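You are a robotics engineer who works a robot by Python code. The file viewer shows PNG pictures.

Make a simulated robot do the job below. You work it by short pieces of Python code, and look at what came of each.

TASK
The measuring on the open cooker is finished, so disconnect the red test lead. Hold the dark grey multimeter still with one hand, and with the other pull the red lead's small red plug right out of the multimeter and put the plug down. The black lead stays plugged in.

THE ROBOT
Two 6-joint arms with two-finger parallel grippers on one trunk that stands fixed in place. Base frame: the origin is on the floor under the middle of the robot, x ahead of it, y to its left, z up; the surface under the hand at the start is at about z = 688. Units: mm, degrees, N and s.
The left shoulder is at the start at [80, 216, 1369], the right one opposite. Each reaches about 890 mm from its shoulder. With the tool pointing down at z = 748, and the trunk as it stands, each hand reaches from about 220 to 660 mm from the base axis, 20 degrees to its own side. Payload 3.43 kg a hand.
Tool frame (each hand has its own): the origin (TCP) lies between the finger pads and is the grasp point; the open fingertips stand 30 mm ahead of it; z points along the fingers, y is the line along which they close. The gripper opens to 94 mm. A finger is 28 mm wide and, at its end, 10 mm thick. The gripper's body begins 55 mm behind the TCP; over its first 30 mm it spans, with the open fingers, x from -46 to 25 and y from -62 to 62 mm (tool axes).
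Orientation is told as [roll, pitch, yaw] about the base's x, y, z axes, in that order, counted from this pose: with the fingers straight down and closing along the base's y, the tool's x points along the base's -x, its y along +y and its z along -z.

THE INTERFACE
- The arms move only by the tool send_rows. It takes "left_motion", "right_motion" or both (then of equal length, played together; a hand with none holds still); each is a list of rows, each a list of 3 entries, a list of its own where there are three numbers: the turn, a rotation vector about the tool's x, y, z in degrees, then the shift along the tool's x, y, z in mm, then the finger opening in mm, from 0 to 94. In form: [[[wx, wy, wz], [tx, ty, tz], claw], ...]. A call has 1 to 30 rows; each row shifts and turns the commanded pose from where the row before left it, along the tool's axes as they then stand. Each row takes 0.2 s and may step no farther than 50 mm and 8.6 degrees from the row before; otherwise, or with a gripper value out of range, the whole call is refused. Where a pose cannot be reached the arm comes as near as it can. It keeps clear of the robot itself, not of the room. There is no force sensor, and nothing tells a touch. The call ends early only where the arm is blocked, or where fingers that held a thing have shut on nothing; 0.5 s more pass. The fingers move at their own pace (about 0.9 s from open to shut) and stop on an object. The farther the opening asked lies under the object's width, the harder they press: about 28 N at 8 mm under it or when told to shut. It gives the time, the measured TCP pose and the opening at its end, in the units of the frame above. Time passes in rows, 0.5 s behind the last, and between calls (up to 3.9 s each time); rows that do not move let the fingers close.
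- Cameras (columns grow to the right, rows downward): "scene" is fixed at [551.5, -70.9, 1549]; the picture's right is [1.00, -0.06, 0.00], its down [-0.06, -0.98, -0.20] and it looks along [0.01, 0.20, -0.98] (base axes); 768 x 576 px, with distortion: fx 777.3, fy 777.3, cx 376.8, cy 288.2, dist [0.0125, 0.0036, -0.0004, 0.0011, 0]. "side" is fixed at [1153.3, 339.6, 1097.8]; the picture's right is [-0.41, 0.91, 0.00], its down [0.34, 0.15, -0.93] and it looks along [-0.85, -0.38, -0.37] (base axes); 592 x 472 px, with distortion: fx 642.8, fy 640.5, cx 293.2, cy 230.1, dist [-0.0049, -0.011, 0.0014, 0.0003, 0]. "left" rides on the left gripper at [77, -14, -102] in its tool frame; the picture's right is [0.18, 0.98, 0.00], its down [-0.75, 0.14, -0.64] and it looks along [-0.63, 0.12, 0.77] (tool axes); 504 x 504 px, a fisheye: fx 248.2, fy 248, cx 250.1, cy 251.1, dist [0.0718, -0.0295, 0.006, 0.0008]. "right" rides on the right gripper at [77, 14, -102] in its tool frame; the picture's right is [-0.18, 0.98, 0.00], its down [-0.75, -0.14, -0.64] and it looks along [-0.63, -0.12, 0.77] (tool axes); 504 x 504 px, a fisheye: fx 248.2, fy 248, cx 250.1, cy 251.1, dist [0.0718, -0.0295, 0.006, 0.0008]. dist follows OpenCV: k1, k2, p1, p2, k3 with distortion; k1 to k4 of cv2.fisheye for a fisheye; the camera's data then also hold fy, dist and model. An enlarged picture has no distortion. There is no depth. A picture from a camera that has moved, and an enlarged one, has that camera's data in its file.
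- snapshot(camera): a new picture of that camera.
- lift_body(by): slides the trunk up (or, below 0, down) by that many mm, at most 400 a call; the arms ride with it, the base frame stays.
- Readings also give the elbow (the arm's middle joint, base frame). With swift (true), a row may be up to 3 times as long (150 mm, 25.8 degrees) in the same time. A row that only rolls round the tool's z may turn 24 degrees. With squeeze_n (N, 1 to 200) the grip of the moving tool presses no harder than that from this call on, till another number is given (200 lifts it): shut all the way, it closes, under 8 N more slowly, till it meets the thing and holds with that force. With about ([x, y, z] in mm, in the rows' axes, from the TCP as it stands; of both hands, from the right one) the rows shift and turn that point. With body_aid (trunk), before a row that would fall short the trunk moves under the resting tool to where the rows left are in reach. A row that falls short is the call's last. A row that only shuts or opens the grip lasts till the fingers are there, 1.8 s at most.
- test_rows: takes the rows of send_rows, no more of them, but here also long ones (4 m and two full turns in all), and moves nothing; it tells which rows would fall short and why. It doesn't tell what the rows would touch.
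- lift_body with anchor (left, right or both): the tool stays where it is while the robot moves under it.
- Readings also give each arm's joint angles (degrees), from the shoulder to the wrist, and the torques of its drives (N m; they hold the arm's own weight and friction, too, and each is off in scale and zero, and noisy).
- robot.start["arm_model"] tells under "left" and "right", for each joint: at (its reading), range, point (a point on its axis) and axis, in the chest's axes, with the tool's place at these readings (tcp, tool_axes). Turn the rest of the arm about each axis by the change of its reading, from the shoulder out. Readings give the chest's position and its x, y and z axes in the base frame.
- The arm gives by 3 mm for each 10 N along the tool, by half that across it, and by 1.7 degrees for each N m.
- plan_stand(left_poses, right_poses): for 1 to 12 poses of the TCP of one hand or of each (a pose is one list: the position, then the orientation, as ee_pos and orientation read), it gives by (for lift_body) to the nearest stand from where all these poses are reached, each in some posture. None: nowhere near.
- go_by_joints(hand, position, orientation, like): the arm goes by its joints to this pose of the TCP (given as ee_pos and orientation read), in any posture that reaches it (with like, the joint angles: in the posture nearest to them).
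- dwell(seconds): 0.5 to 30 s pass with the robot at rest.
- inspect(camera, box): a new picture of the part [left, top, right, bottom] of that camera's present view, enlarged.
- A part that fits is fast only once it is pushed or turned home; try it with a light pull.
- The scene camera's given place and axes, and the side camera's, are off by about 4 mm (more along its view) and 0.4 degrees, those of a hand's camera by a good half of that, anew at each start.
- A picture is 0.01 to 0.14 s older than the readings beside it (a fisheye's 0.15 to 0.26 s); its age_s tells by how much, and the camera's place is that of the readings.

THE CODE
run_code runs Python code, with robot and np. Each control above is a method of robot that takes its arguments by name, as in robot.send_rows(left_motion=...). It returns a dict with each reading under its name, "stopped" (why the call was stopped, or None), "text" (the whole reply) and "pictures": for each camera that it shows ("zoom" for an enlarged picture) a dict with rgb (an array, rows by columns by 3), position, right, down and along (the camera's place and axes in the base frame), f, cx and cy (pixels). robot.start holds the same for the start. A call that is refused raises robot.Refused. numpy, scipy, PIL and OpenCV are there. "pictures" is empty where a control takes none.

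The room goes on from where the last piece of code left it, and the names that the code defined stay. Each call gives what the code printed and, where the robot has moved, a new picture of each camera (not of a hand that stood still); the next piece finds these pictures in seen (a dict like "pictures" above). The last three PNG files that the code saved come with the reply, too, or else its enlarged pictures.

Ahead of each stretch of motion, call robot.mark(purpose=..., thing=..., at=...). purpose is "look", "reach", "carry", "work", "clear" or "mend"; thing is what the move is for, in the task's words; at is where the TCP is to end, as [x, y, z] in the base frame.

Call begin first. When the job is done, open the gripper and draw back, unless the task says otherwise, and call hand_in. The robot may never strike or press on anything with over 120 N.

Request:
begin()

```text
The code runs in /workdir/runs/start0.
time_s: 0.0
left_ee_pos: [545.9, 225.8, 925.4]
left_orientation: [0.0, 0.0, 0.0]
left_opening: 94.1
left_joint angles: [1.4, 20.1, 0.0, 92.8, 0.0, -113.0, -1.4]
left_joint torques: [0.08, 13.7, -0.55, 6.26, 0.05, -0.07, -0.16]
left_elbow: [240.4, 218.6, 1042.3]
right_ee_pos: [500.3, -167.2, 923.2]
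right_orientation: [-0.1, -0.1, 0.0]
right_opening: 94.0
right_joint angles: [-6.6, 13.4, 0.0, 102.0, 0.0, -115.2, 6.6]
right_joint torques: [0.45, 13.35, 0.14, 5.92, 0.07, -0.2, 0.09]
right_elbow: [197.8, -200.9, 1024.3]
trunk travel left (down, up): [-700.0, 140.0]
chest position: [0.6, -0.6, 1368.9]
chest axes: [[1.0, -0.0002, -0.0002], [0.0002, 1.0, 0.0], [0.0002, 0.0, 1.0]]
at 0 s; pictures: scene, right, left, side
```

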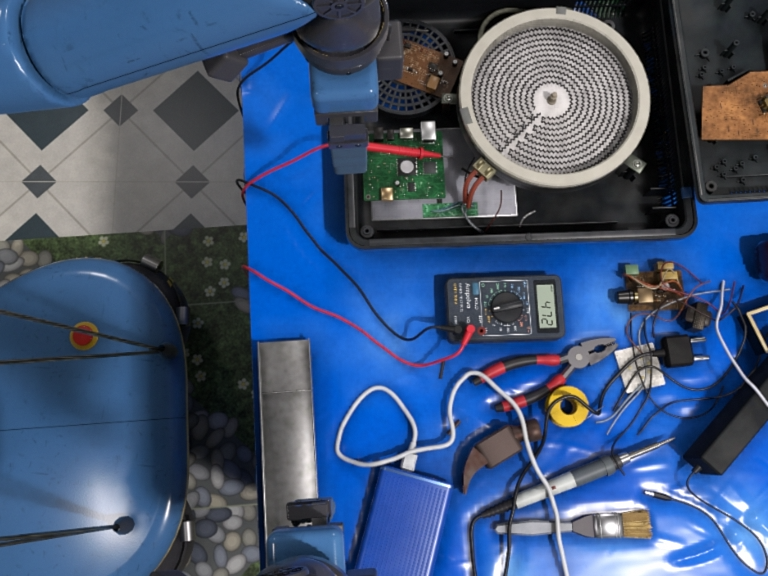

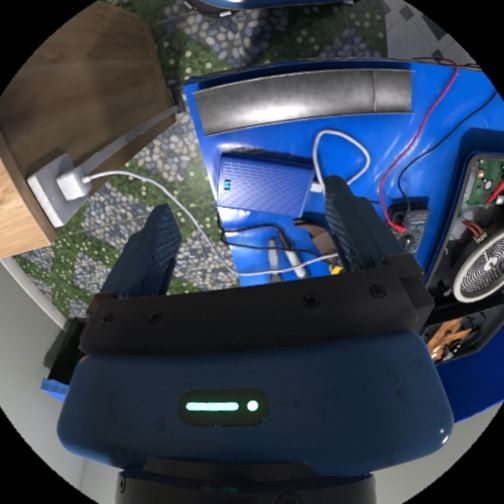

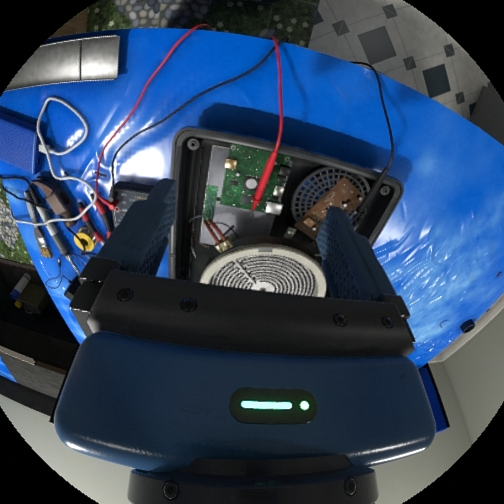

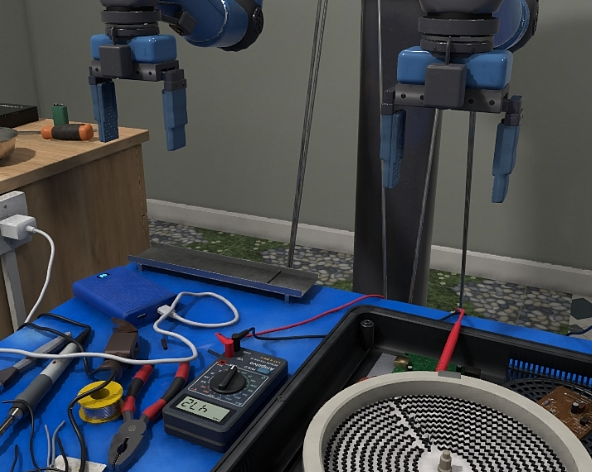

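```python
from PIL import Image
import cv2
print(robot.start.keys())
for k,v in robot.start['pictures'].items():
    print(k,{a:b for a,b in v.items() if a!='rgb'})
z1=robot.inspect(camera='scene',box=[420,255,580,375])['pictures']['zoom']
z2=robot.inspect(camera='side',box=[150,310,310,460])['pictures']['zoom']
z3=robot.inspect(camera='side',box=[200,315,280,379])['pictures']['zoom']
for z in (z1,z2,z3): print({a:b for a,b in z.items() if a!='rgb'}, z['rgb'].shape)
print(robot.start['arm_model'])
```

```text
dict_keys(['stopped', 'text', 'time_s', 'left_ee_pos', 'left_orientation', 'left_opening', 'left_joint angles', 'left_joint torques', 'left_elbow', 'right_ee_pos', 'right_orientation', 'right_opening', 'right_joint angles', 'right_joint torques', 'right_elbow', 'trunk travel left (down, up)', 'chest position', 'chest axes', 'pictures', 'arm_model'])
scene {'position': array([ 551.5,  -70.9, 1549. ]), 'right': array([ 0.9982, -0.0603,  0.    ]), 'down': array([-0.0591, -0.9782, -0.1992]), 'along': array([ 0.012 ,  0.1988, -0.98  ]), 'f': 777.3, 'cx': 376.8, 'cy': 288.2, 'fy': 777.3, 'dist': array([ 0.0125,  0.0036, -0.0004,  0.0011,  0.    ]), 'model': 'radial', 'age_s': 0.019}
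right {'position': array([ 423.8, -153.3, 1023.4]), 'right': array([1.858e-01, 9.825e-01, 4.000e-04]), 'down': array([ 0.7509, -0.1423,  0.6448]), 'along': array([ 0.6337, -0.1195, -0.7643]), 'f': 248.2, 'cx': 250.1, 'cy': 251.1, 'fy': 248.0, 'dist': array([ 0.0718, -0.0295,  0.006 ,  0.0008]), 'model': 'fisheye', 'age_s': 0.251}
left {'position': array([ 470. ,  212.3, 1027.8]), 'right': array([-1.842e-01,  9.829e-01, -1.000e-04]), 'down': array([0.7535, 0.1414, 0.6421]), 'along': array([ 0.6311,  0.1182, -0.7666]), 'f': 248.2, 'cx': 250.1, 'cy': 251.1, 'fy': 248.0, 'dist': array([ 0.0718, -0.0295,  0.006 ,  0.0008]), 'model': 'fisheye', 'age_s': 0.186}
side {'position': array([1153.3,  339.6, 1097.8]), 'right': array([-0.4123,  0.9111,  0.    ]), 'down': array([ 0.3388,  0.1533, -0.9283]), 'along': array([-0.8457, -0.3827, -0.3718]), 'f': 642.8, 'cx': 293.2, 'cy': 230.1, 'fy': 640.5, 'dist': array([-0.0049, -0.011 ,  0.0014,  0.0003,  0.    ]), 'model': 'radial', 'age_s': 0.03}
{'position': array([ 551.5,  -70.9, 1549. ]), 'right': array([ 0.9982, -0.0603,  0.    ]), 'down': array([-0.0591, -0.9782, -0.1992]), 'along': array([ 0.012 ,  0.1988, -0.98  ]), 'f': 3731.6, 'cx': -206.6, 'cy': 159.2, 'age_s': 0.019} (576, 768, 3)
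{'position': array([1153.3,  339.6, 1097.8]), 'right': array([-0.4123,  0.9111,  0.    ]), 'down': array([ 0.3388,  0.1533, -0.9283]), 'along': array([-0.8457, -0.3827, -0.3718]), 'f': 2034.3, 'cx': 496.0, 'cy': -253.8, 'age_s': 0.03} (476, 592, 3)
{'position': array([1153.3,  339.6, 1097.8]), 'right': array([-0.4123,  0.9111,  0.    ]), 'down': array([ 0.3388,  0.1533, -0.9283]), 'along': array([-0.8457, -0.3827, -0.3718]), 'f': 4756.4, 'cx': 689.5, 'cy': -629.4, 'age_s': 0.03} (476, 592, 3)
{'left': {'at': [1.38, 20.13, 0.0, 92.83, 0.0, -112.96, -1.39], 'range': [[-107.0, 107.0], [-66.0, 124.0], [0.0, 0.0], [2.0, 147.0], [-164.0, 164.0], [-115.0, 115.0], [-172.0, 172.0]], 'point': [[79.7, 215.6, 102.1], [79.7, 215.6, 0.2], [117.1, 216.5, -101.8], [239.2, 219.4, -327.3], [347.2, 222.0, -321.7], [545.9, 226.8, -237.4], [545.9, 226.8, -307.4]], 'axis': [[-0.0002, 0.0, 1.0], [0.024, -0.9997, 0.0], [0.0, 0.0, 0.0], [0.024, -0.9997, 0.0], [-0.9204, -0.0221, -0.3904], [0.024, -0.9997, -0.0001], [-0.0003, -0.0001, 1.0]], 'slides': [False, False, False, False, False, False, False], 'tcp': [546.0, 226.8, -442.4], 'tool_axes': [[-1.0, 0.0002, -0.0003], [0.0002, 1.0, 0.0001], [0.0003, 0.0001, -1.0]]}, 'right': {'at': [-6.57, 13.39, 0.0, 101.97, 0.0, -115.16, 6.58], 'range': [[-107.0, 107.0], [-66.0, 124.0], [0.0, 0.0], [2.0, 147.0], [-164.0, 164.0], [-115.0, 115.0], [-172.0, 172.0]], 'point': [[79.7, -215.6, 102.1], [79.7, -215.6, 0.2], [104.7, -212.8, -105.5], [198.9, -201.9, -343.8], [305.9, -189.6, -333.7], [499.7, -167.3, -241.1], [500.0, -167.2, -311.1]], 'axis': [[0.0002, 0.0, -1.0], [0.1144, -0.9934, 0.0], [0.0, 0.0, 0.0], [0.1144, -0.9934, 0.0], [0.8976, 0.1034, 0.4285], [0.1144, -0.9934, 0.0001], [0.0036, 0.0004, -1.0]], 'slides': [False, False, False, False, False, False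, False], 'tcp': [500.4, -167.2, -446.1], 'tool_axes': [[-1.0, 0.0002, -0.0036], [0.0002, 1.0, 0.0004], [0.0036, 0.0004, -1.0]]}}
at 0 s; pictures: 002_zoom.png, 003_zoom.png, 004_zoom.png
```

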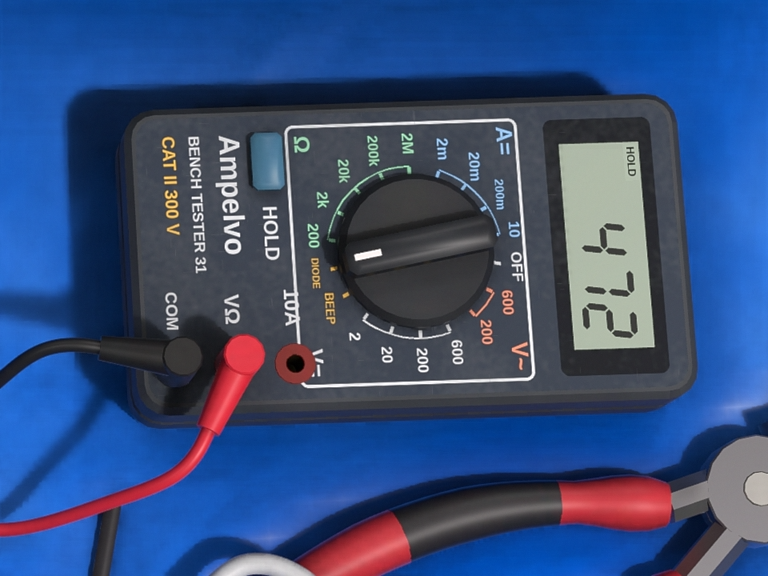

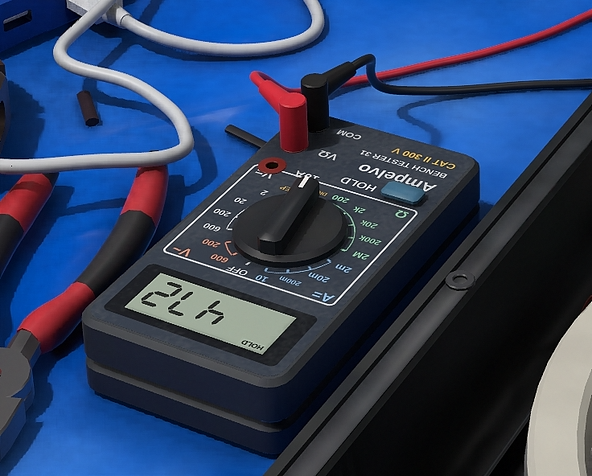

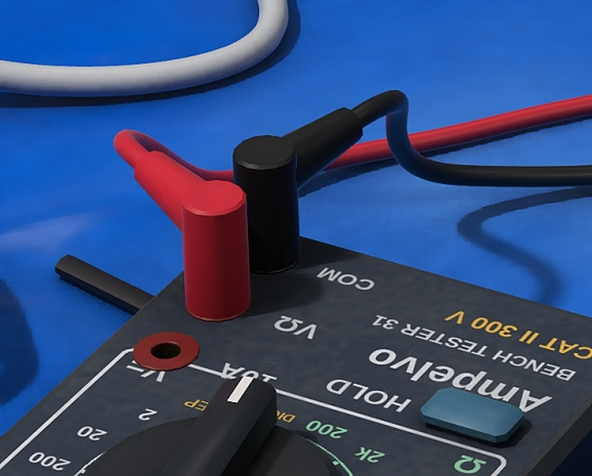

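```python
def ray(p,u,v):
    if p.get('model')=='fisheye':
        K=np.array([[p['f'],0,p['cx']],[0,p['fy'],p['cy']],[0,0,1.]])
        x,y=cv2.fisheye.undistortPoints(np.array([[[u,v]]],float),K,np.array(p['dist']))[0,0]
    elif p.get('model')=='radial':
        K=np.array([[p['f'],0,p['cx']],[0,p['fy'],p['cy']],[0,0,1.]])
        x,y=cv2.undistortPoints(np.array([[[u,v]]],float),K,np.array(p['dist']))[0,0]
    else:
        x,y=(u-p['cx'])/p['f'],(v-p['cy'])/p['f']
    d=x*np.array(p['right'])+y*np.array(p['down'])+np.array(p['along'])
    return np.array(p['position'],float),d/np.linalg.norm(d)
def tri(*rs):
    A=np.zeros((3,3));b=np.zeros(3)
    for o,d in rs:
        M=np.eye(3)-np.outer(d,d);A+=M;b+=M@o
    X=np.linalg.solve(A,b)
    return X,[float(np.linalg.norm(np.cross(X-o,d))) for o,d in rs]
def onz(p,u,v,z):
    o,d=ray(p,u,v);return o+d*(z-o[2])/d[2]
def proj(p,X):
    X=np.atleast_2d(np.array(X,float))-p['position']
    c=np.stack([X@p['right'],X@p['down'],X@p['along']],1)
    if p.get('model')=='fisheye':
        K=np.array([[p['f'],0,p['cx']],[0,p['fy'],p['cy']],[0,0,1.]])
        return cv2.fisheye.projectPoints(c[None],np.zeros(3),np.zeros(3),K,np.array(p['dist']))[0][0]
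    if p.get('model')=='radial':
        K=np.array([[p['f'],0,p['cx']],[0,p['fy'],p['cy']],[0,0,1.]])
        return cv2.projectPoints(c,np.zeros(3),np.zeros(3),K,np.array(p['dist']))[0][:,0]
    return np.stack([p['cx']+p['f']*c[:,0]/c[:,2],p['cy']+p['f']*c[:,1]/c[:,2]],1)
np.set_printoptions(precision=1,suppress=True)
for n,a,b in [('red top',(z1,243,354),(z3,214,197)),('black top',(z1,182,355),(z3,264,151)),('10A',(z1,295,364),(z3,166,350)),
 ('hold',(z1,266,160),(z3,471,410)),('knob mark',(z1,368,256),(z3,240,390)),
 ('lcd HOLD',(z1,643,141),(z2,263,355)),('lcd2',(z1,558,143),(z2,296,317)),('lcd3',(z1,574,350),(z2,161,273)),('lcd4',(z1,656,347),(z2,125,307)),
 ('red sleeve end',(z1,211,430),(z3,146,165)),('black sleeve end',(z1,101,350),(z3,352,123))]:
    print(n,*tri(ray(*a),ray(*b)))
z4=robot.inspect(camera='scene',box=[330,200,650,440])['pictures']['zoom']
z5=robot.inspect(camera='right',box=[370,180,450,260])['pictures']['zoom']
z6=robot.inspect(camera='left',box=[80,160,170,250])['pictures']['zoom']
```

```text
red top [657.   42.8 743.3] [0.7093753990908135, 0.7093753990907434]
black top [643.6  43.3 743.5] [0.7001048762895516, 0.7001048762895147]
10A [670.6  42.2 726.2] [0.7575698109717955, 0.7575698109718091]
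hold [667.9  88.4 727.7] [0.8517821964660051, 0.8517821964660078]
knob mark [687.4  63.9 736. ] [0.8053643445987375, 0.8053643445986375]
lcd HOLD [753.5  87.8 725.8] [1.0632720130698379, 1.063272013069877]
lcd2 [734.6  88.2 725.7] [1.4719588571377245, 1.471958857137788]
lcd3 [733.3  41.2 725.9] [1.3492096153275017, 1.3492096153275581]
lcd4 [751.6  40.7 726.1] [1.3535392888858089, 1.353539288885821]
red sleeve end [649.  27. 740.] [0.7051470207045076, 0.7051470207044381]
black sleeve end [626.   46.9 739.2] [0.22184566567606168, 0.22184566567613448]
at 0 s; pictures: 005_zoom.png, 006_zoom.png, 007_zoom.png
```

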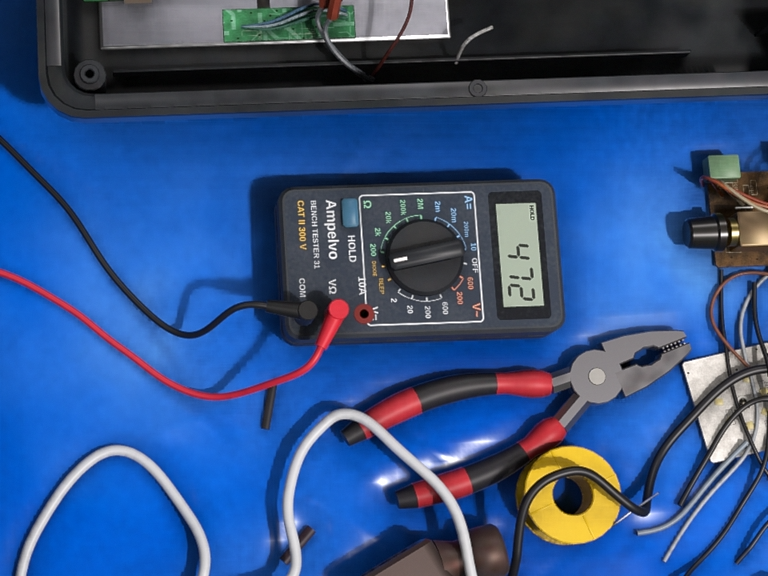

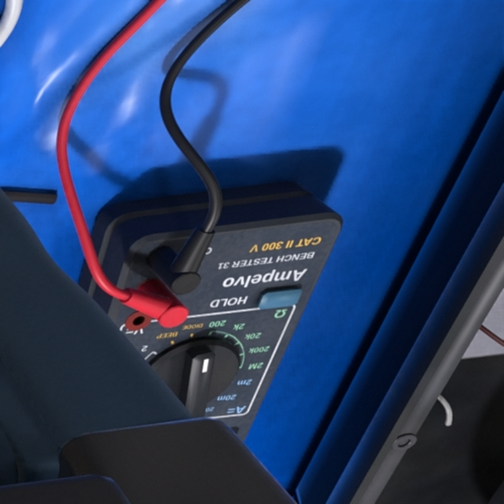

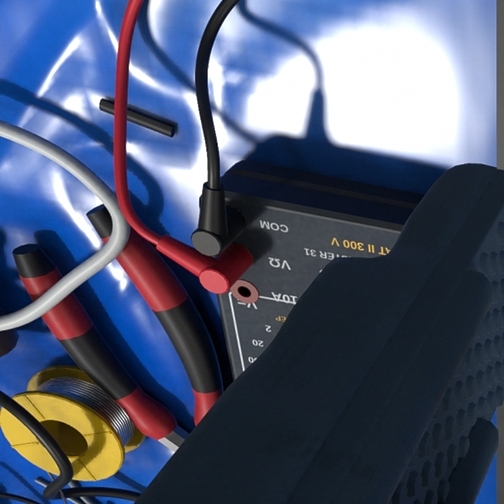

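```python
for n,obs in [('red',[(z1,243,354),(z3,214,197),(z5,173,315),(z6,214,279)]),('black',[(z1,182,355),(z3,264,151),(z5,186,282),(z6,206,242)]),('10A',[(z1,295,364),(z3,166,350),(z5,138,321),(z6,245,292)])]:
    print(n,'all',*tri(*[ray(*o) for o in obs]))
    print(n,'hands',*tri(*[ray(*o) for o in obs[2:]]))
print('meter top outline')
for uv in [(125,125),(150,109),(660,95),(677,115),(696,380),(675,401),(160,415),(138,395)]:
    print(uv,onz(z1,*uv,725.5))
print('knob',onz(z1,418,250,731), onz(z1,418,174,731), onz(z1,497,235,736))
print('cooker rim screw',tri(ray(z4,478,88),ray(z2,460,280),ray(z5,405,441)))
print('cooker edge',onz(z4,478,109,735),onz(z4,100,117,735),onz(z4,760,100,735))
print('pliers',[onz(z4,*uv,700) for uv in [(345,430),(420,388),(500,370),(550,370),(595,352),(640,332),(688,332)]])
print('stick',tri(ray(z4,266,428),ray(z2,228,129),ray(z6,103,104)))
print('white cable', onz(z4,345,413,715))
print('plug dia',(266-221)/z1['f']*(1549-743)/0.98/1.0)
print('pcb knob',onz(z4,685,233,705))
```

```text
red all [658.9  43.8 742.1] [2.125832616464788, 2.1900424352359082, 2.4006286319237917, 4.05862794010726]
red hands [663.6  44.7 736.9] [0.5023978335451552, 0.5023978335450261]
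black all [645.5  44.4 742.4] [2.140746923856965, 2.118187315874124, 2.2256158570234064, 3.998179507496899]
black hands [649.8  45.3 737.5] [0.7010700367511318, 0.701070036751113]
10A all [672.8  43.4 725.5] [2.564600232488372, 1.9783260891872907, 2.4544340100572977, 4.320157991269227]
10A hands [678.1  44.4 720. ] [0.5120433526540247, 0.512043352653944]
meter top outline
(125, 125) [636.7  99.5 725.5]
(150, 109) [642.7 102.8 725.5]
(660, 95) [758.   99.1 725.5]
(677, 115) [761.3  94.3 725.5]
(696, 380) [759.   34.  725.5]
(675, 401) [753.9  29.6 725.5]
(160, 415) [639.4  33.4 725.5]
(138, 395) [634.8  38.1 725.5]
knob [699.   66.1 731. ] [700.7  83.2 731. ] [715.9  67.5 736. ]
cooker rim screw (array([727.7, 136.1, 748.4]), [2.0788579351822536, 0.10759680766177851, 1.9806265213839749])
cooker edge [728.3 131.4 735. ] [558.2 137.9 735. ] [855.5 127.9 735. ]
pliers [array([660.7,  -5.9, 700. ]), array([696.5,  11. , 700. ]), array([733.7,  17. , 700. ]), array([756.5,  15.7, 700. ]), array([777.9,  22.6, 700. ]), array([799.5,  30.6, 700. ]), array([821.5,  29.2, 700. ])]
stick (array([626.9,  -1.6, 701.3]), [2.4250540589849616, 1.9833245173942868, 3.599365522145615])
white cable [659.5   0.5 715. ]
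plug dia 9.918052331877117
pcb knob [824.1  74.4 705. ]
at 0 s; pictures: none, as the robot has not moved
```

```python
g1=robot.inspect(camera='side',box=[350,0,570,220])['pictures']['zoom']
g2=robot.inspect(camera='side',box=[50,0,240,160])['pictures']['zoom']
g3=robot.inspect(camera='scene',box=[190,0,430,180])['pictures']['zoom']
```

```text
at 0 s; pictures: 008_zoom.png, 009_zoom.png, 010_zoom.png
```

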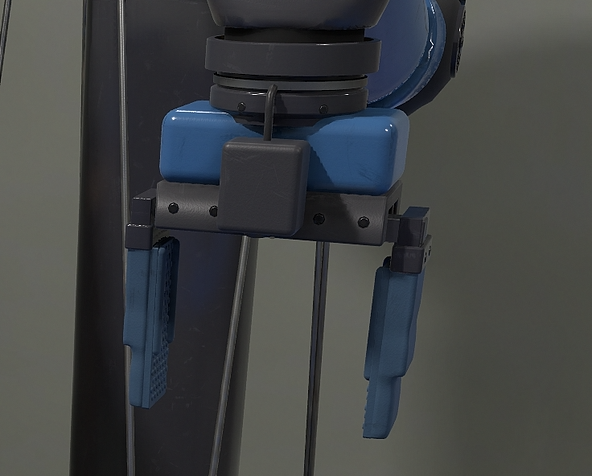

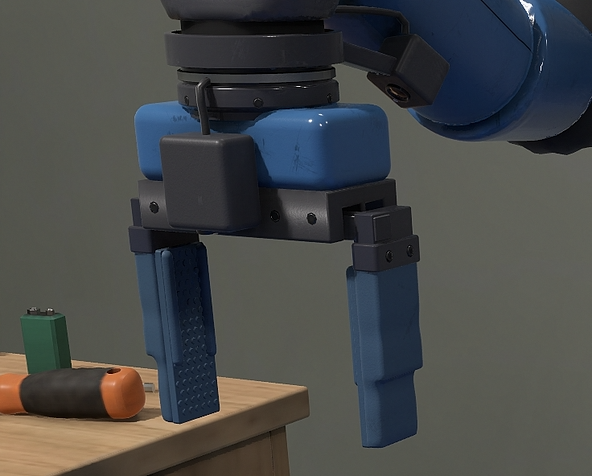

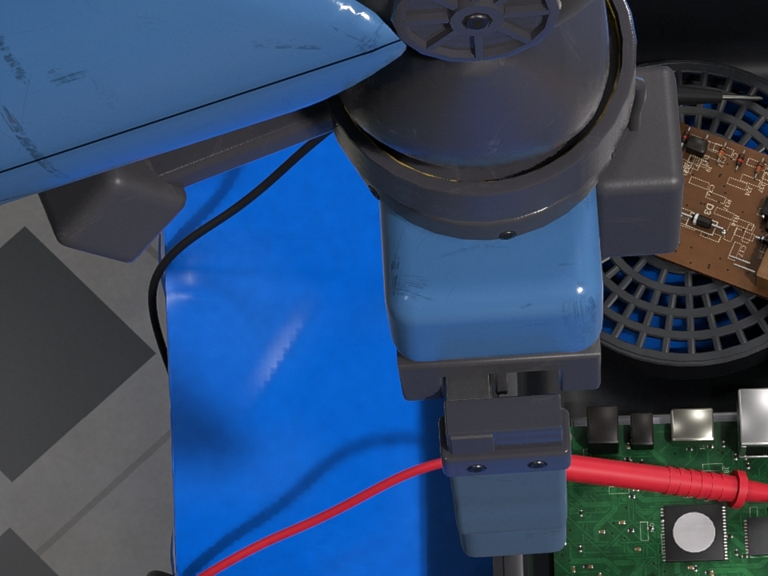

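```python
from scipy.spatial.transform import Rotation as Rot
R0=np.diag([-1.,1,-1])
def RofO(o): return Rot.from_euler('xyz',o,degrees=True).as_matrix()@R0
def OofR(R): return Rot.from_matrix(R@R0.T).as_euler('xyz',degrees=True)
st=robot.start
def onplane_tool(p,u,v,P,R,ax,val):
    o,d=ray(p,u,v);o=R.T@(o-P);d=R.T@d
    return o+d*(val-o[ax])/d[ax]
PR=np.array(st['right_ee_pos']);RR=RofO(st['right_orientation'])
PL=np.array(st['left_ee_pos']);RL=RofO(st['left_orientation'])
for uv in [(177,424),(219,411),(173,363),(216,352),(163,251),(206,243)]:
    print('pad',uv,onplane_tool(g2,*uv,PR,RR,1,-47))
for uv in [(378,447),(417,433),(378,381),(422,368),(377,272),(420,260),(378,215),(411,208)]:
    print('out',uv,onplane_tool(g2,*uv,PR,RR,1,58))
for uv in [(219,142),(296,142),(296,236),(219,230)]:
    print('box',uv,onplane_tool(g1,*uv,PL,RL,0,-46))
for uv in [(160,120),(395,125),(395,190),(155,182),(155,228),(383,245)]:
    print('body',uv,onplane_tool(g1,*uv,PL,RL,0,-25))
for uv in [(205,45),(382,45),(210,95),(367,98),(208,0),(388,0)]:
    print('wrist',uv,onplane_tool(g1,*uv,PL,RL,0,0))
for uv in [(40,198),(130,260),(186,200),(60,245)]:
    print('cam',uv,onplane_tool(g3,*uv,PL,RL,2,-110))
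g4=robot.inspect(camera='left',box=[60,165,200,305])['pictures']['zoom']
g5=robot.inspect(camera='side',box=[80,70,200,160])['pictures']['zoom']
```

```text
pad (177, 424) [-17.3 -47.   27.3]
pad (219, 411) [ 11.1 -47.   27.8]
pad (173, 363) [-15.6 -47.    0.8]
pad (216, 352) [ 13.1 -47.    1.5]
pad (163, 251) [-14.3 -47.  -46.6]
pad (206, 243) [ 13.7 -47.  -46.1]
out (378, 447) [-18.1  58.   25.8]
out (417, 433) [10.9 58.  26.6]
out (378, 381) [-15.   58.   -1.2]
out (422, 368) [17.6 58.  -0.1]
out (377, 272) [-10.5  58.  -44.7]
out (420, 260) [ 20.9  58.  -44.9]
out (378, 215) [ -7.2  58.  -66.8]
out (411, 208) [ 16.5  58.  -66.7]
box (219, 142) [-46.  -16.4 -99.3]
box (296, 142) [ -46.    13.9 -100.9]
box (296, 236) [-46.   17.4 -64.4]
box (219, 230) [-46.  -13.7 -64.4]
body (160, 120) [ -25.   -46.9 -104.2]
body (395, 125) [ -25.    47.9 -106.8]
body (395, 190) [-25.   50.8 -81.7]
body (155, 182) [-25.  -47.5 -78.5]
body (155, 228) [-25.  -46.3 -59. ]
body (383, 245) [-25.   48.8 -59.6]
wrist (205, 45) [   0.   -36.1 -133.1]
wrist (382, 45) [   0.    36.3 -135. ]
wrist (210, 95) [   0.   -32.5 -112.7]
wrist (367, 98) [   0.    32.7 -114.2]
wrist (208, 0) [   0.   -36.2 -151. ]
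wrist (388, 0) [   0.    36.6 -152.1]
cam (40, 198) [ 102.8  -20.1 -110. ]
cam (130, 260) [  83.   -36.3 -110. ]
cam (186, 200) [  70.2  -22.5 -110. ]
cam (60, 245) [  98.5  -31.7 -110. ]
at 0 s; pictures: 011_zoom.png, 012_zoom.png
```

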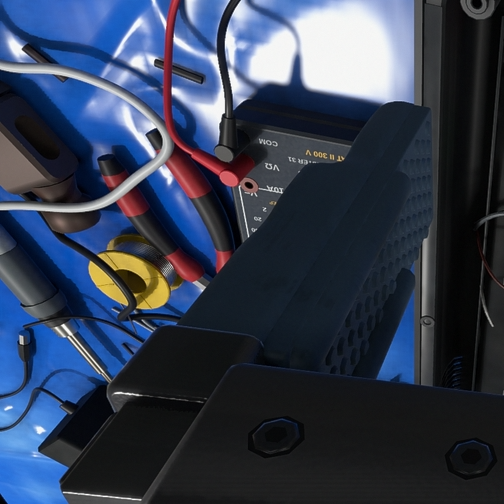

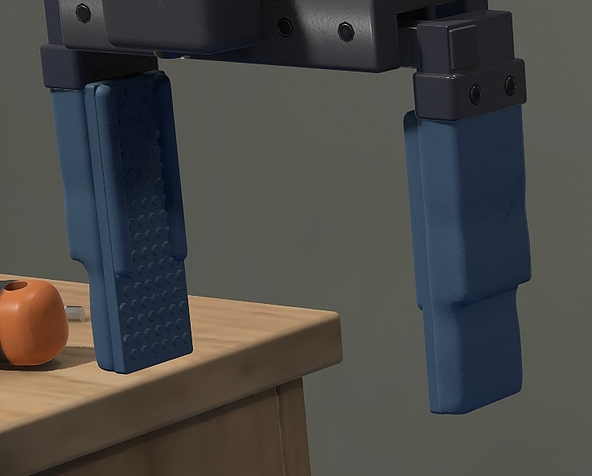

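```python
from scipy.optimize import least_squares
from scipy.spatial import cKDTree
AM=robot.start['arm_model']
def fk(h,q):
    m=AM[h];R=np.eye(3);t=np.zeros(3);pts=[]
    for i in range(7):
        p=np.array(m['point'][i]);a=np.array(m['axis'][i]);pts.append(R@p+t)
        if np.linalg.norm(a)<.5: continue
        Ri=Rot.from_rotvec(a/np.linalg.norm(a)*np.radians(q[i]-m['at'][i])).as_matrix()
        t=t+R@(p-Ri@p);R=R@Ri
    return R@np.array(m['tcp'])+t,R@np.array(m['tool_axes']).T,np.array(pts)
def ik(h,P,R,cz,q0=None):
    m=AM[h];idx=[0,1,3,4,5,6];rg=np.array(m['range'])[idx].copy();rg[2,0]=13
    q0=np.array(m['at'] if q0 is None else q0,float)
    def f(x):
        q=np.zeros(7);q[idx]=x;p,r,_=fk(h,q)
        return np.r_[p+[0,0,cz]-P,200*Rot.from_matrix(r@R.T).as_rotvec()]
    s=least_squares(f,np.clip(q0[idx],rg[:,0]+.1,rg[:,1]-.1),bounds=(rg[:,0],rg[:,1]))
    q=np.zeros(7);q[idx]=s.x
    return q,np.linalg.norm(s.fun),fk(h,q)[2]+[0,0,cz]
def boxpts(x,y,z,s=3):
    g=[np.linspace(a,b,max(2,int(abs(b-a)/s)+1)) for a,b in (x,y,z)]
    G=np.stack(np.meshgrid(*g,indexing='ij'),-1);m=np.ones(G.shape[:3],bool);m[1:-1,1:-1,1:-1]=False
    return G[m]
def grip_pts(h,w):
    sy=-1 if h=='left' else 1
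    parts={'tip':np.vstack([boxpts((-14,14),(s*w/2,s*(w/2+10)),(3,30),2) for s in(1,-1)]),
     'finger':np.vstack([boxpts((-15,15),(s*w/2,s*(w/2+15)),(-70,3)) for s in(1,-1)]),
     'body':boxpts((-25,25),(-51,51),(-106,-55)),'box':boxpts((-46,-25),(-17,17),(-102,-60)),
     'cam':boxpts((66,104),(sy*15-20,sy*15+20),(-135,-93))}
    a=np.linspace(0,2*np.pi,60)
    parts['wrist']=np.array([[r*np.cos(t),r*np.sin(t),z] for z,r in [(z,38 if z>-160 else 52) for z in range(-250,-105,5)] for t in a])
    return parts
def clear2(Pl,Rl,wl,Pr,Rr,wr):
    A=grip_pts('left',wl);B=grip_pts('right',wr);out=[]
    for a,pa in A.items():
        T=cKDTree(pa@Rl.T+Pl)
        for b,pb in B.items(): out.append((round(float(T.query(pb@Rr.T+Pr)[0].min()),1),a,b))
    return sorted(out)[:2]
top=np.array([659,44,742.])
def plugpose(top,yaw,beta,tc,depth):
    # lower finger corner (tool x=+14,z=30) at tc along t from the plug's axis, depth below its top
    R=RofO([0,-beta,yaw]);t=np.array([np.cos(np.radians(yaw)),np.sin(np.radians(yaw)),0])
    return top+tc*t-[0,0,depth]-R@np.array([14,0,30.]),R
for xL,al in [(720,0),(720,4),(730,0),(730,2)]:
  Rl=RofO([0,-al,178.2]);Pl=np.array([xL,66,706])-30*Rl[:,2]
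  q,e,pts=ik('left',Pl,Rl,1060,[-13,70,0,30,0,-100,-165]);print('L',xL,al,Rl[:,2],q,round(e,1),pts[3])
  for yaw in (30,):
    for beta in (20,25,30,35):
        Pr,Rr=plugpose(top,yaw,beta,-5.2+14*np.tan(np.radians(beta)),14)
        q,e,pts=ik('right',Pr,Rr,1060)
        print('  ',yaw,beta,Pr,clear2(Pl,Rl,72,Pr,Rr,22),clear2(Pl,Rl,72,Pr+[0,0,30],Rr,10)[0],q,round(e,1),pts[3])
```

```text
L 720 0 [ 0.  0. -1.] [ -13.1   62.4    0.    37.1    0.   -99.5 -168.6] 0.0 [409.2 138.6 925.1]
   30 20 [661.4  45.4 761. ] [(0.8, 'box', 'box'), (4.7, 'body', 'box')] (1.1, 'wrist', 'box') [ -23.5   43.5    0.    77.3    2.3 -100.9   -5.7] 0.0 [ 333.1 -105.7  822.7]
   30 25 [660.2  44.7 761.1] [(0.6, 'box', 'box'), (11.4, 'body', 'box')] (3.0, 'box', 'finger') [-23.2  40.2   0.   82.3   2.9 -97.6  -5.7] 0.0 [ 320.8 -112.1  807.4]
   30 30 [659.  44. 761.] [(6.0, 'box', 'box'), (14.1, 'finger', 'tip')] (3.6, 'box', 'finger') [-23.   37.1   0.   86.5   3.5 -93.8  -5.8] 0.0 [ 308.  -118.6  793.4]
   30 35 [658.   43.4 760.6] [(13.7, 'box', 'box'), (14.0, 'finger', 'tip')] (4.5, 'box', 'finger') [-22.8  34.    0.   90.2   4.1 -89.4  -5.9] 0.0 [ 294.9 -125.2  780.5]
L 720 4 [-0.1  0.  -1. ] [ -12.9   73.8    0.    13.     0.8  -90.7 -168.9] 0.2 [429.1 135.7 994.9]
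   30 20 [661.4  45.4 761. ] [(1.4, 'box', 'box'), (13.3, 'wrist', 'box')] (5.2, 'box', 'finger') [ -23.5   43.5    0.    77.3    2.3 -100.9   -5.7] 0.0 [ 333.1 -105.7  822.7]
   30 25 [660.2  44.7 761.1] [(5.8, 'box', 'box'), (16.2, 'finger', 'tip')] (6.5, 'box', 'finger') [-23.2  40.2   0.   82.3   2.9 -97.6  -5.7] 0.0 [ 320.8 -112.1  807.4]
   30 30 [659.  44. 761.] [(13.6, 'box', 'box'), (16.1, 'finger', 'tip')] (7.4, 'box', 'finger') [-23.   37.1   0.   86.5   3.5 -93.8  -5.8] 0.0 [ 308.  -118.6  793.4]
   30 35 [658.   43.4 760.6] [(16.0, 'finger', 'tip'), (19.2, 'tip', 'tip')] (8.6, 'box', 'finger') [-22.8  34.    0.   90.2   4.1 -89.4  -5.9] 0.0 [ 294.9 -125.2  780.5]
L 730 0 [ 0.  0. -1.] [ -13.    66.9    0.    27.8    0.   -94.7 -168.8] 0.0 [418.7 137.6 952. ]
   30 20 [661.4  45.4 761. ] [(1.4, 'box', 'box'), (12.9, 'wrist', 'box')] (6.7, 'wrist', 'box') [ -23.5   43.5    0.    77.3    2.3 -100.9   -5.7] 0.0 [ 333.1 -105.7  822.7]
   30 25 [660.2  44.7 761.1] [(6.8, 'box', 'box'), (19.9, 'wrist', 'box')] (8.4, 'box', 'finger') [-23.2  40.2   0.   82.3   2.9 -97.6  -5.7] 0.0 [ 320.8 -112.1  807.4]
   30 30 [659.  44. 761.] [(14.7, 'box', 'box'), (22.7, 'finger', 'tip')] (9.7, 'box', 'tip') [-23.   37.1   0.   86.5   3.5 -93.8  -5.8] 0.0 [ 308.  -118.6  793.4]
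   30 35 [658.   43.4 760.6] [(22.4, 'box', 'box'), (22.5, 'finger', 'tip')] (10.1, 'box', 'tip') [-22.8  34.    0.   90.2   4.1 -89.4  -5.9] 0.0 [ 294.9 -125.2  780.5]
L 730 2 [-0.  0. -1.] [ -12.8   73.9    0.    13.     0.4  -88.6 -169. ] 1.3 [429.2 136.  995.2]
   30 20 [661.4  45.4 761. ] [(3.0, 'box', 'box'), (17.3, 'wrist', 'box')] (10.2, 'box', 'finger') [ -23.5   43.5    0.    77.3    2.3 -100.9   -5.7] 0.0 [ 333.1 -105.7  822.7]
   30 25 [660.2  44.7 761.1] [(10.7, 'box', 'box'), (23.9, 'box', 'finger')] (11.3, 'box', 'finger') [-23.2  40.2   0.   82.3   2.9 -97.6  -5.7] 0.0 [ 320.8 -112.1  807.4]
   30 30 [659.  44. 761.] [(18.5, 'box', 'box'), (23.9, 'finger', 'tip')] (12.7, 'box', 'finger') [-23.   37.1   0.   86.5   3.5 -93.8  -5.8] 0.0 [ 308.  -118.6  793.4]
   30 35 [658.   43.4 760.6] [(23.7, 'finger', 'tip'), (26.2, 'box', 'box')] (13.2, 'box', 'tip') [-22.8  34.    0.   90.2   4.1 -89.4  -5.9] 0.0 [ 294.9 -125.2  780.5]
at 0 s; pictures: none, as the robot has not moved
```

```python
def row(P0,Ra,P1,Rb,w):
    return [Rot.from_matrix(Ra.T@Rb).as_rotvec(degrees=True).tolist(),(Ra.T@(np.array(P1)-P0)).tolist(),float(w)]
def rows(poses):
    return [row(a[0],a[1],b[0],b[1],b[2]) for a,b in zip(poses[:-1],poses[1:])]
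up=np.array([0,0,320.])
for xL,beta,yaw in [(730,30,30),(730,35,30),(722,35,30),(730,25,30)]:
    Rl=RofO([0,0,178.2]);Pl=np.array([xL,66,736.])+up
    Pr,Rr=plugpose(top,yaw,beta,-5.2+14*np.tan(np.radians(beta)),14);Pr=Pr+up
    L=[(PL,RL,94),((PL+Pl)/2,RofO([0,0,-91]),90),(Pl,Rl,72),(Pl,Rl,72),(Pl,Rl,72),(Pl,Rl,72)]
    Pp=Pr-50*Rr[:,2]
    Rs=[(PR,RR,94),((PR+Pp)/2,Rr,60),(Pp,Rr,22),(Pr,Rr,22),(Pr,Rr,10),(Pr+[0,0,28],Rr,10)]
    r=robot.test_rows(left_motion=rows(L),right_motion=rows(Rs))
    print(xL,beta,r['text'])
Rl=RofO([0,0,178.2]);Pr,Rr=plugpose(top,30,30,3,14)
print(robot.plan_stand(left_poses=[[730,66,736,0,0,178.2],[730,66,786,0,0,178.2]],right_poses=[list(Pr)+list(OofR(Rr))])['text'])
```

```text
730 30 every row is in reach
730 35 every row is in reach
722 35 every row is in reach
730 25 left hand would fall short: row 2, 3, 4, 5 (row 2: the arm would meet the other arm; short by 12.0 mm and 8.0 degrees; another posture of the arm reaches the last pose; with body_aid the robot looks for a place from which the rows are in reach)
right hand would fall short: row 2, 3, 4 (row 2: the arm would meet the other arm; short by 7.0 mm and 0.0 degrees; another posture of the arm reaches the last pose; with body_aid the robot looks for a place from which the rows are in reach)
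by: None
at 0 s; pictures: scene, side
```

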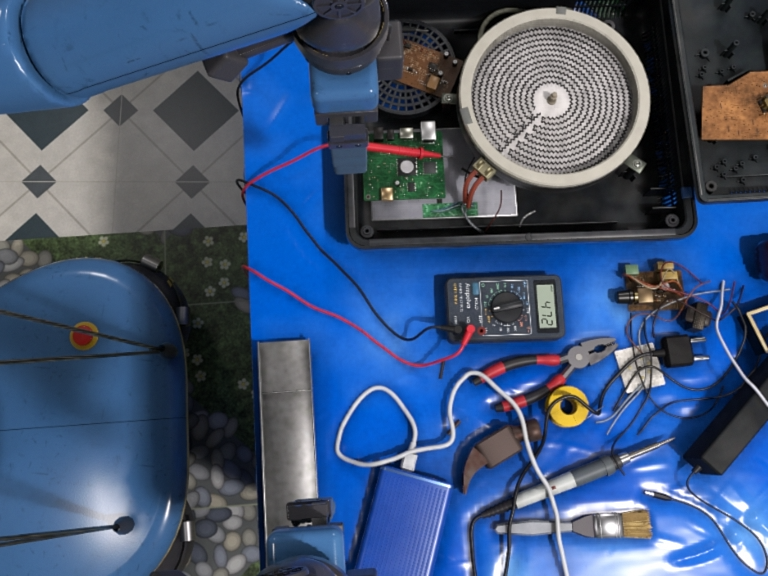

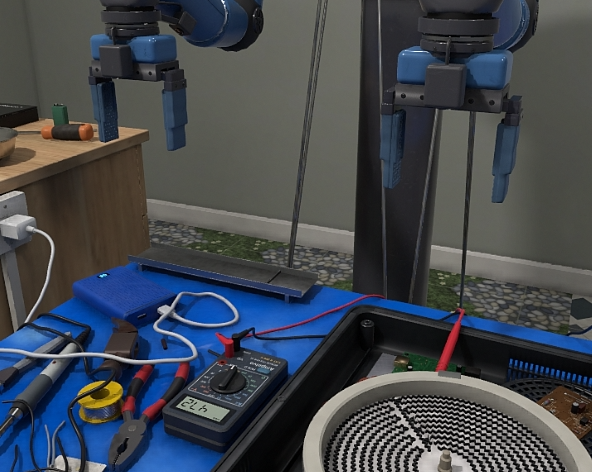

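```python
def ease(n,ramp=2):
    v=np.minimum(1,np.minimum(np.arange(1,n+1),np.arange(n,0,-1))/(ramp+1.))
    return np.r_[0,np.cumsum(v)/v.sum()]
def line(A,B,n,ramp=2):
    rv=Rot.from_matrix(A[1].T@B[1]).as_rotvec()
    return [(A[0]+(np.array(B[0])-A[0])*s,A[1]@Rot.from_rotvec(rv*s).as_matrix(),B[2]) for s in ease(n,ramp)]
n=26
L1=[(PL+(np.array([692,67,925.4])-PL)*s,RofO([0,0,-181.8*s]),94) for s in ease(n)]
R1=line((PR,RR,94),(np.array([595,-8,935.]),RofO([0,-32,32]),24),n)
print(robot.test_rows(left_motion=rows(L1),right_motion=rows(R1))['text'])
print(max(np.linalg.norm(r[0]) for r in rows(L1)))
for cz,dz in [(1369,0),(1229,-140),(1150,-140),(1064,-140)]:
    q,e,p=ik('left',L1[-1][0]+[0,0,dz],L1[-1][1],cz,[-13,70,0,30,0,-100,-165]);print(q,round(e,1),p[3])
    q,e,p=ik('right',R1[-1][0]+[0,0,dz],R1[-1][1],cz);print(q,round(e,1),p[3])
print(clear2(*L1[-1],*R1[-1]))
```

```text
every row is in reach
7.575000000000036
[ -13.6   54.2    0.    32.2    0.   -86.4 -168.2] 0.0 [ 386.3  141.2 1187.1]
[-19.5  16.5   0.   94.    6.7 -79.2 -11.9] 0.0 [ 210.3 -169.3 1032.3]
[ -13.6   54.2    0.    32.2    0.   -86.4 -168.2] 0.0 [ 386.3  141.2 1047.1]
[-19.5  16.5   0.   94.    6.7 -79.2 -11.9] 0.0 [ 210.3 -169.3  892.3]
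[ -13.6   53.     0.    48.8    0.  -101.8 -168.2] 0.0 [382.7 142.1 961.7]
[-19.5  20.8   0.  102.6   6.6 -92.  -10.4] 0.0 [ 233.9 -160.9  824.7]
[ -13.6   57.     0.    56.4    0.  -113.5 -168.2] 0.0 [394.7 139.1 897.9]
[ -19.5   28.3    0.   108.4    6.8 -105.3   -8.8] 0.0 [ 272.5 -147.2  762.7]
[(48.4, 'finger', 'tip'), (51.2, 'tip', 'tip')]
at 0 s; pictures: scene, side
```

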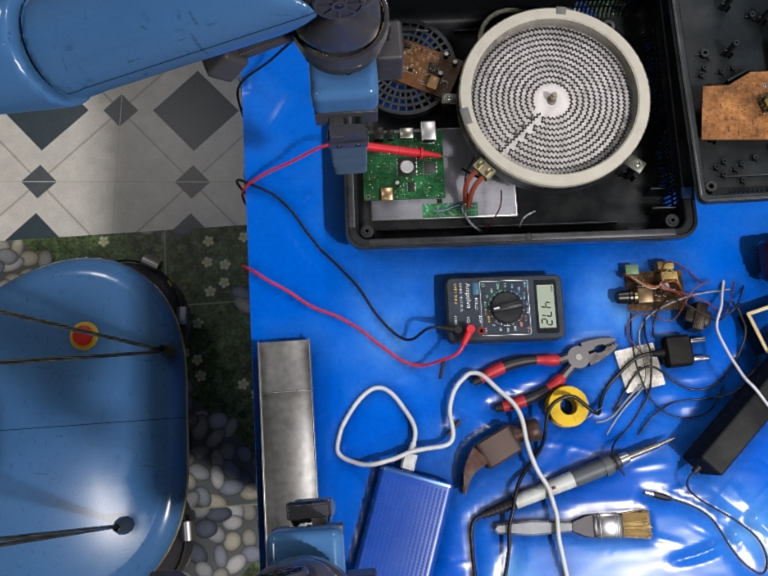

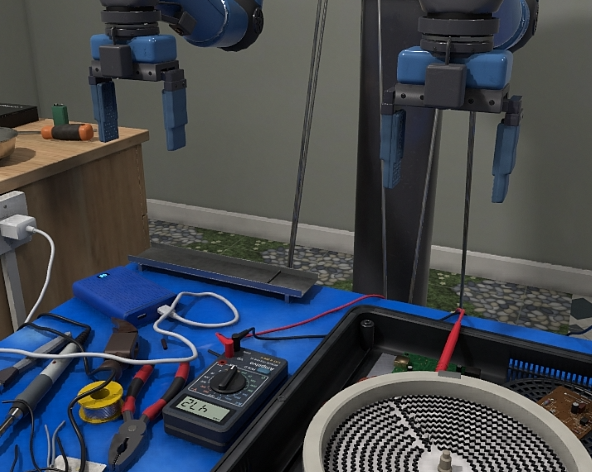

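```python
ref_scene=robot.start['pictures']['scene'];ref_side=robot.start['pictures']['side']
robot.mark(purpose='reach',thing='multimeter',at=[692,67,925])
r=robot.send_rows(left_motion=rows(L1),right_motion=rows(R1));print(r['text'])
r1=r
def zoomat(cam,X,half,pic=None):
    p=pic or robot.snapshot(camera=cam)['pictures'][cam]
    u,v=proj(p,X)[0];H,W=p['rgb'].shape[:2];hv=half*H/W
    return robot.inspect(camera=cam,box=[int(u-half),int(v-hv),int(u+half),int(v+hv)])['pictures']['zoom']
a1=zoomat('left',[700,65,725],75)
a2=zoomat('right',[660,44,735],42)
a3=zoomat('side',[650,30,940],120)
```

```text
time_s: 5.7
left_ee_pos: [692.0, 68.3, 925.3]
left_orientation: [-0.3, -0.3, 178.4]
left_opening: 94.1
left_joint angles: [-13.6, 54.1, 0.0, 32.5, -0.2, -86.9, -168.2]
left_joint torques: [0.81, 22.87, -0.08, 6.38, 0.05, 0.04, -0.13]
left_elbow: [389.5, 140.1, 1184.5]
right_ee_pos: [596.8, -9.6, 935.6]
right_orientation: [-0.2, -32.2, 32.2]
right_opening: 23.5
right_joint angles: [-19.4, 16.6, 0.0, 94.0, 6.8, -79.1, -12.2]
right_joint torques: [-0.01, 15.21, 0.84, 6.76, 0.25, 0.44, 0.03]
right_elbow: [212.6, -166.8, 1030.0]
left joints allow a turn about the tool's z of: [0.0, -340.0]
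right joints allow a turn about the tool's z of: [180.0, -160.0]
trunk travel left (down, up): [-700.0, 140.0]
chest position: [0.7, -0.6, 1368.9]
chest axes: [[1.0, 0.0, -0.0003], [0.0, 1.0, 0.0], [0.0003, 0.0, 1.0]]
at 6 s; pictures: scene, right, left, side, 023_zoom.png, 025_zoom.png, 027_zoom.png
```

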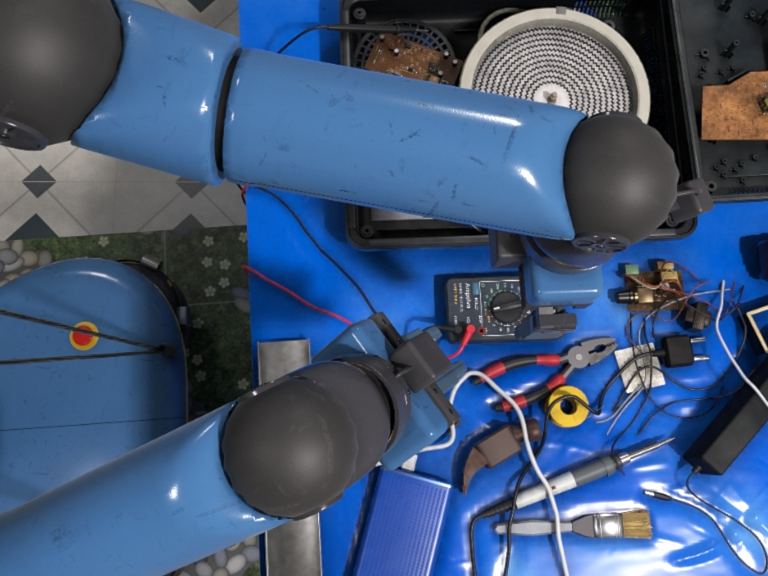

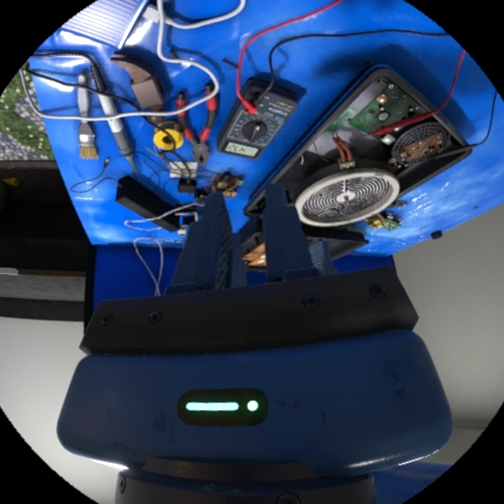

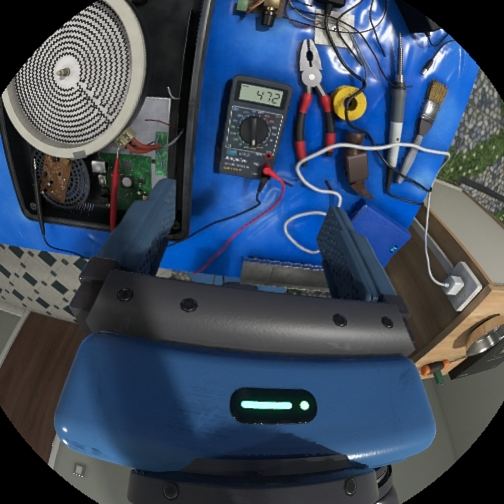

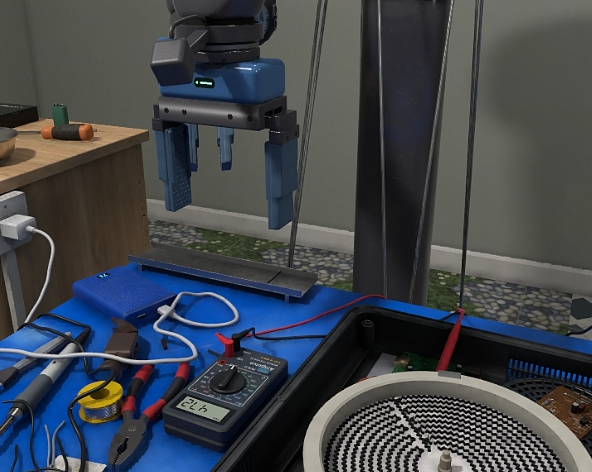

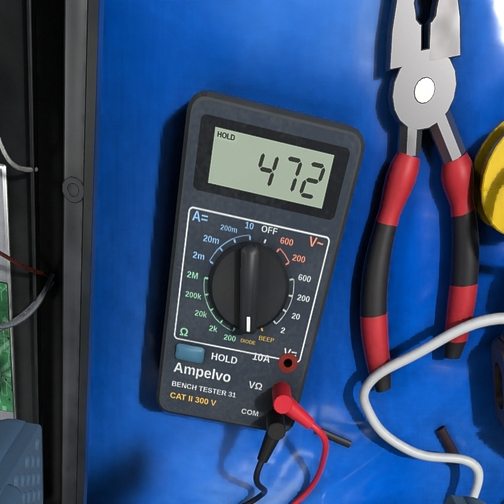

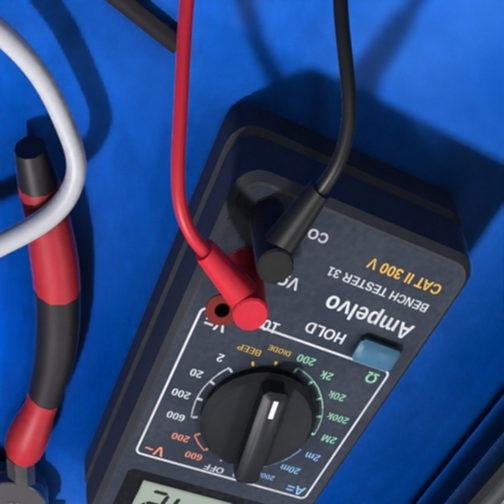

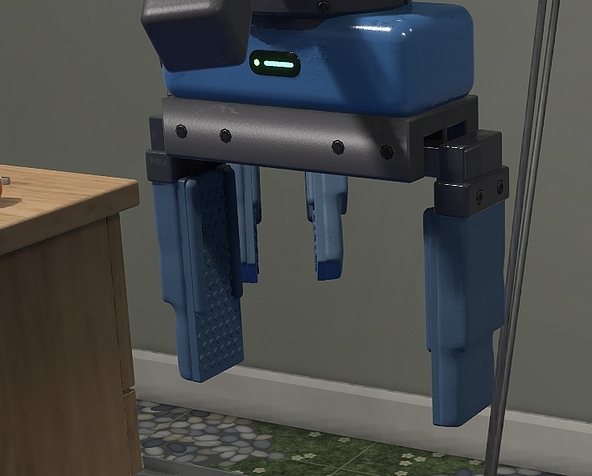

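```python
OBS={'red':[(z1,243,354),(z3,214,197),(z5,173,315),(z6,214,279),(a1,283,404),(a2,250,314)],
'black':[(z1,182,355),(z3,264,151),(z5,186,282),(z6,206,242),(a1,276,430),(a2,274,265)],
'10A':[(z1,295,364),(z3,166,350),(z5,138,321),(z6,245,292),(a1,288.5,363),(a2,221,310)],
'mark':[(z1,368,256),(z3,240,390),(z5,205,366),(a1,248.5,324),(a2,273,409)],
'screw':[(z4,478,88),(z2,460,280),(z5,405,441),(a1,72,188)]}
for k,obs in OBS.items():
    X,e=tri(*[ray(*o) for o in obs]);print(k,X,np.array(e))
    X,e=tri(*[ray(*o) for o in obs[2:]]);print('  hands',X,np.array(e))
    X,e=tri(*[ray(*o) for o in obs[-2:]]);print('  new',X,np.array(e))
for uv in [(188,105),(205,92),(350,124),(362,142),(297,415),(170,412),(160,400)]:
    print(uv,onz(a1,*uv,724))
print('pliers',[onz(a1,*uv,700) for uv in [(395,155),(378,215),(365,280),(360,330)]])
print('cooker',[onz(a1,*uv,746) for uv in [(98,20),(94,190),(88,400)]])
```

```text
red [659.9  43.7 742.2] [3.1 2.5 2.3 3.7 1.3 2.1]
  hands [662.   44.2 739.9] [1.6 1.9 1.8 1.7]
  new [661.7  43.5 743.1] [0.1 0.1]
black [646.6  44.3 742.1] [3.2 2.7 2.  3.5 1.7 1.8]
  hands [648.7  44.8 739.7] [1.4 1.6 1.4 1.3]
  new [648.5  44.2 742.2] [0.2 0.2]
10A [673.6  43.2 725.7] [3.3 2.1 2.2 4.1 0.9 1.9]
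  hands [675.7  43.7 723.5] [1.5 2.4 2.1 1.4]
  new [674.9  42.8 726.8] [0.2 0.2]
mark [689.7  63.9 736.5] [2.8 0.7 1.8 1.8 1.8]
  hands [691.5  64.3 735.3] [1.4 0.5 1.3]
  new [691.6  64.6 737. ] [0.1 0.1]
screw [728.9 136.6 748.1] [2.7 1.  1.6 2.1]
  hands [731.  137.  746.5] [0.4 0.4]
  new [731.  137.  746.5] [0.4 0.4]
(188, 105) [760.4  98.9 724. ]
(205, 92) [765.1  93.1 724. ]
(350, 124) [764.3  37.8 724. ]
(362, 142) [759.7  31.8 724. ]
(297, 415) [649.9  33.3 724. ]
(170, 412) [641.6  95.5 724. ]
(160, 400) [646.8 100.8 724. ]
pliers [array([756.8,  13.1, 700. ]), array([735. ,  13.8, 700. ]), array([709.1,  12.2, 700. ]), array([687.3,   8.3, 700. ])]
cooker [array([777.9, 128.5, 746. ]), array([731.3, 129.4, 746. ]), array([650.7, 131.5, 746. ])]
at 6 s; pictures: none, as the robot has not moved
```

```python
robot.mark(purpose='reach',thing='multimeter',at=[692,67,787])
r=robot.lift_body(by=-138);print(r['text'])
if r['stopped'] is None:
    r=robot.lift_body(by=-165,anchor='both');print(r['text'])
r2=r
b1=zoomat('left',[705,65,725],125)
b2=zoomat('right',[660,44,735],50)
b3=zoomat('side',[660,44,750],62)
```

```text
time_s: 7.9
left_ee_pos: [693.2, 69.1, 788.4]
left_orientation: [-0.1, -0.1, 178.4]
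left_opening: 94.1
left_joint angles: [-13.5, 53.9, 0.0, 33.0, -0.1, -87.0, -168.1]
left_joint torques: [1.14, 22.16, -0.77, 6.09, 0.05, 0.1, -0.14]
left_elbow: [384.3, 141.0, 1047.0]
right_ee_pos: [596.0, -8.4, 798.7]
right_orientation: [-0.2, -32.2, 32.2]
right_opening: 23.5
right_joint angles: [-19.4, 16.6, 0.0, 94.1, 6.8, -79.2, -12.2]
right_joint torques: [0.06, 14.79, 0.4, 6.24, 0.2, 0.48, 0.11]
right_elbow: [210.3, -168.5, 894.9]
trunk travel left (down, up): [-562.0, 278.0]
chest position: [-0.6, 0.2, 1230.9]
chest axes: [[1.0, 0.0, 0.0001], [0.0, 1.0, 0.0], [-0.0001, 0.0, 1.0]]
time_s: 10.9
left_ee_pos: [692.3, 68.0, 788.0]
left_orientation: [-0.1, -0.2, 178.4]
left_opening: 94.1
left_joint angles: [-13.6, 57.2, 0.0, 56.5, -0.2, -113.9, -168.1]
left_joint torques: [0.43, 22.02, -0.11, 6.09, 0.1, 0.07, -0.1]
left_elbow: [395.8, 137.2, 902.2]
right_ee_pos: [595.7, -7.9, 797.4]
right_orientation: [-0.2, -32.2, 32.1]
right_opening: 23.5
right_joint angles: [-19.4, 28.4, 0.0, 108.6, 6.9, -105.3, -9.1]
right_joint torques: [-0.18, 16.89, 0.54, 5.08, 0.17, 0.48, 0.08]
right_elbow: [271.7, -150.1, 764.6]
trunk travel left (down, up): [-397.0, 443.0]
chest position: [-0.1, -0.2, 1066.5]
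chest axes: [[1.0, 0.0, -0.0004], [0.0, 1.0, 0.0], [0.0004, 0.0, 1.0]]
at 11 s; pictures: scene, right, left, side, 032_zoom.png, 034_zoom.png, 036_zoom.png
```

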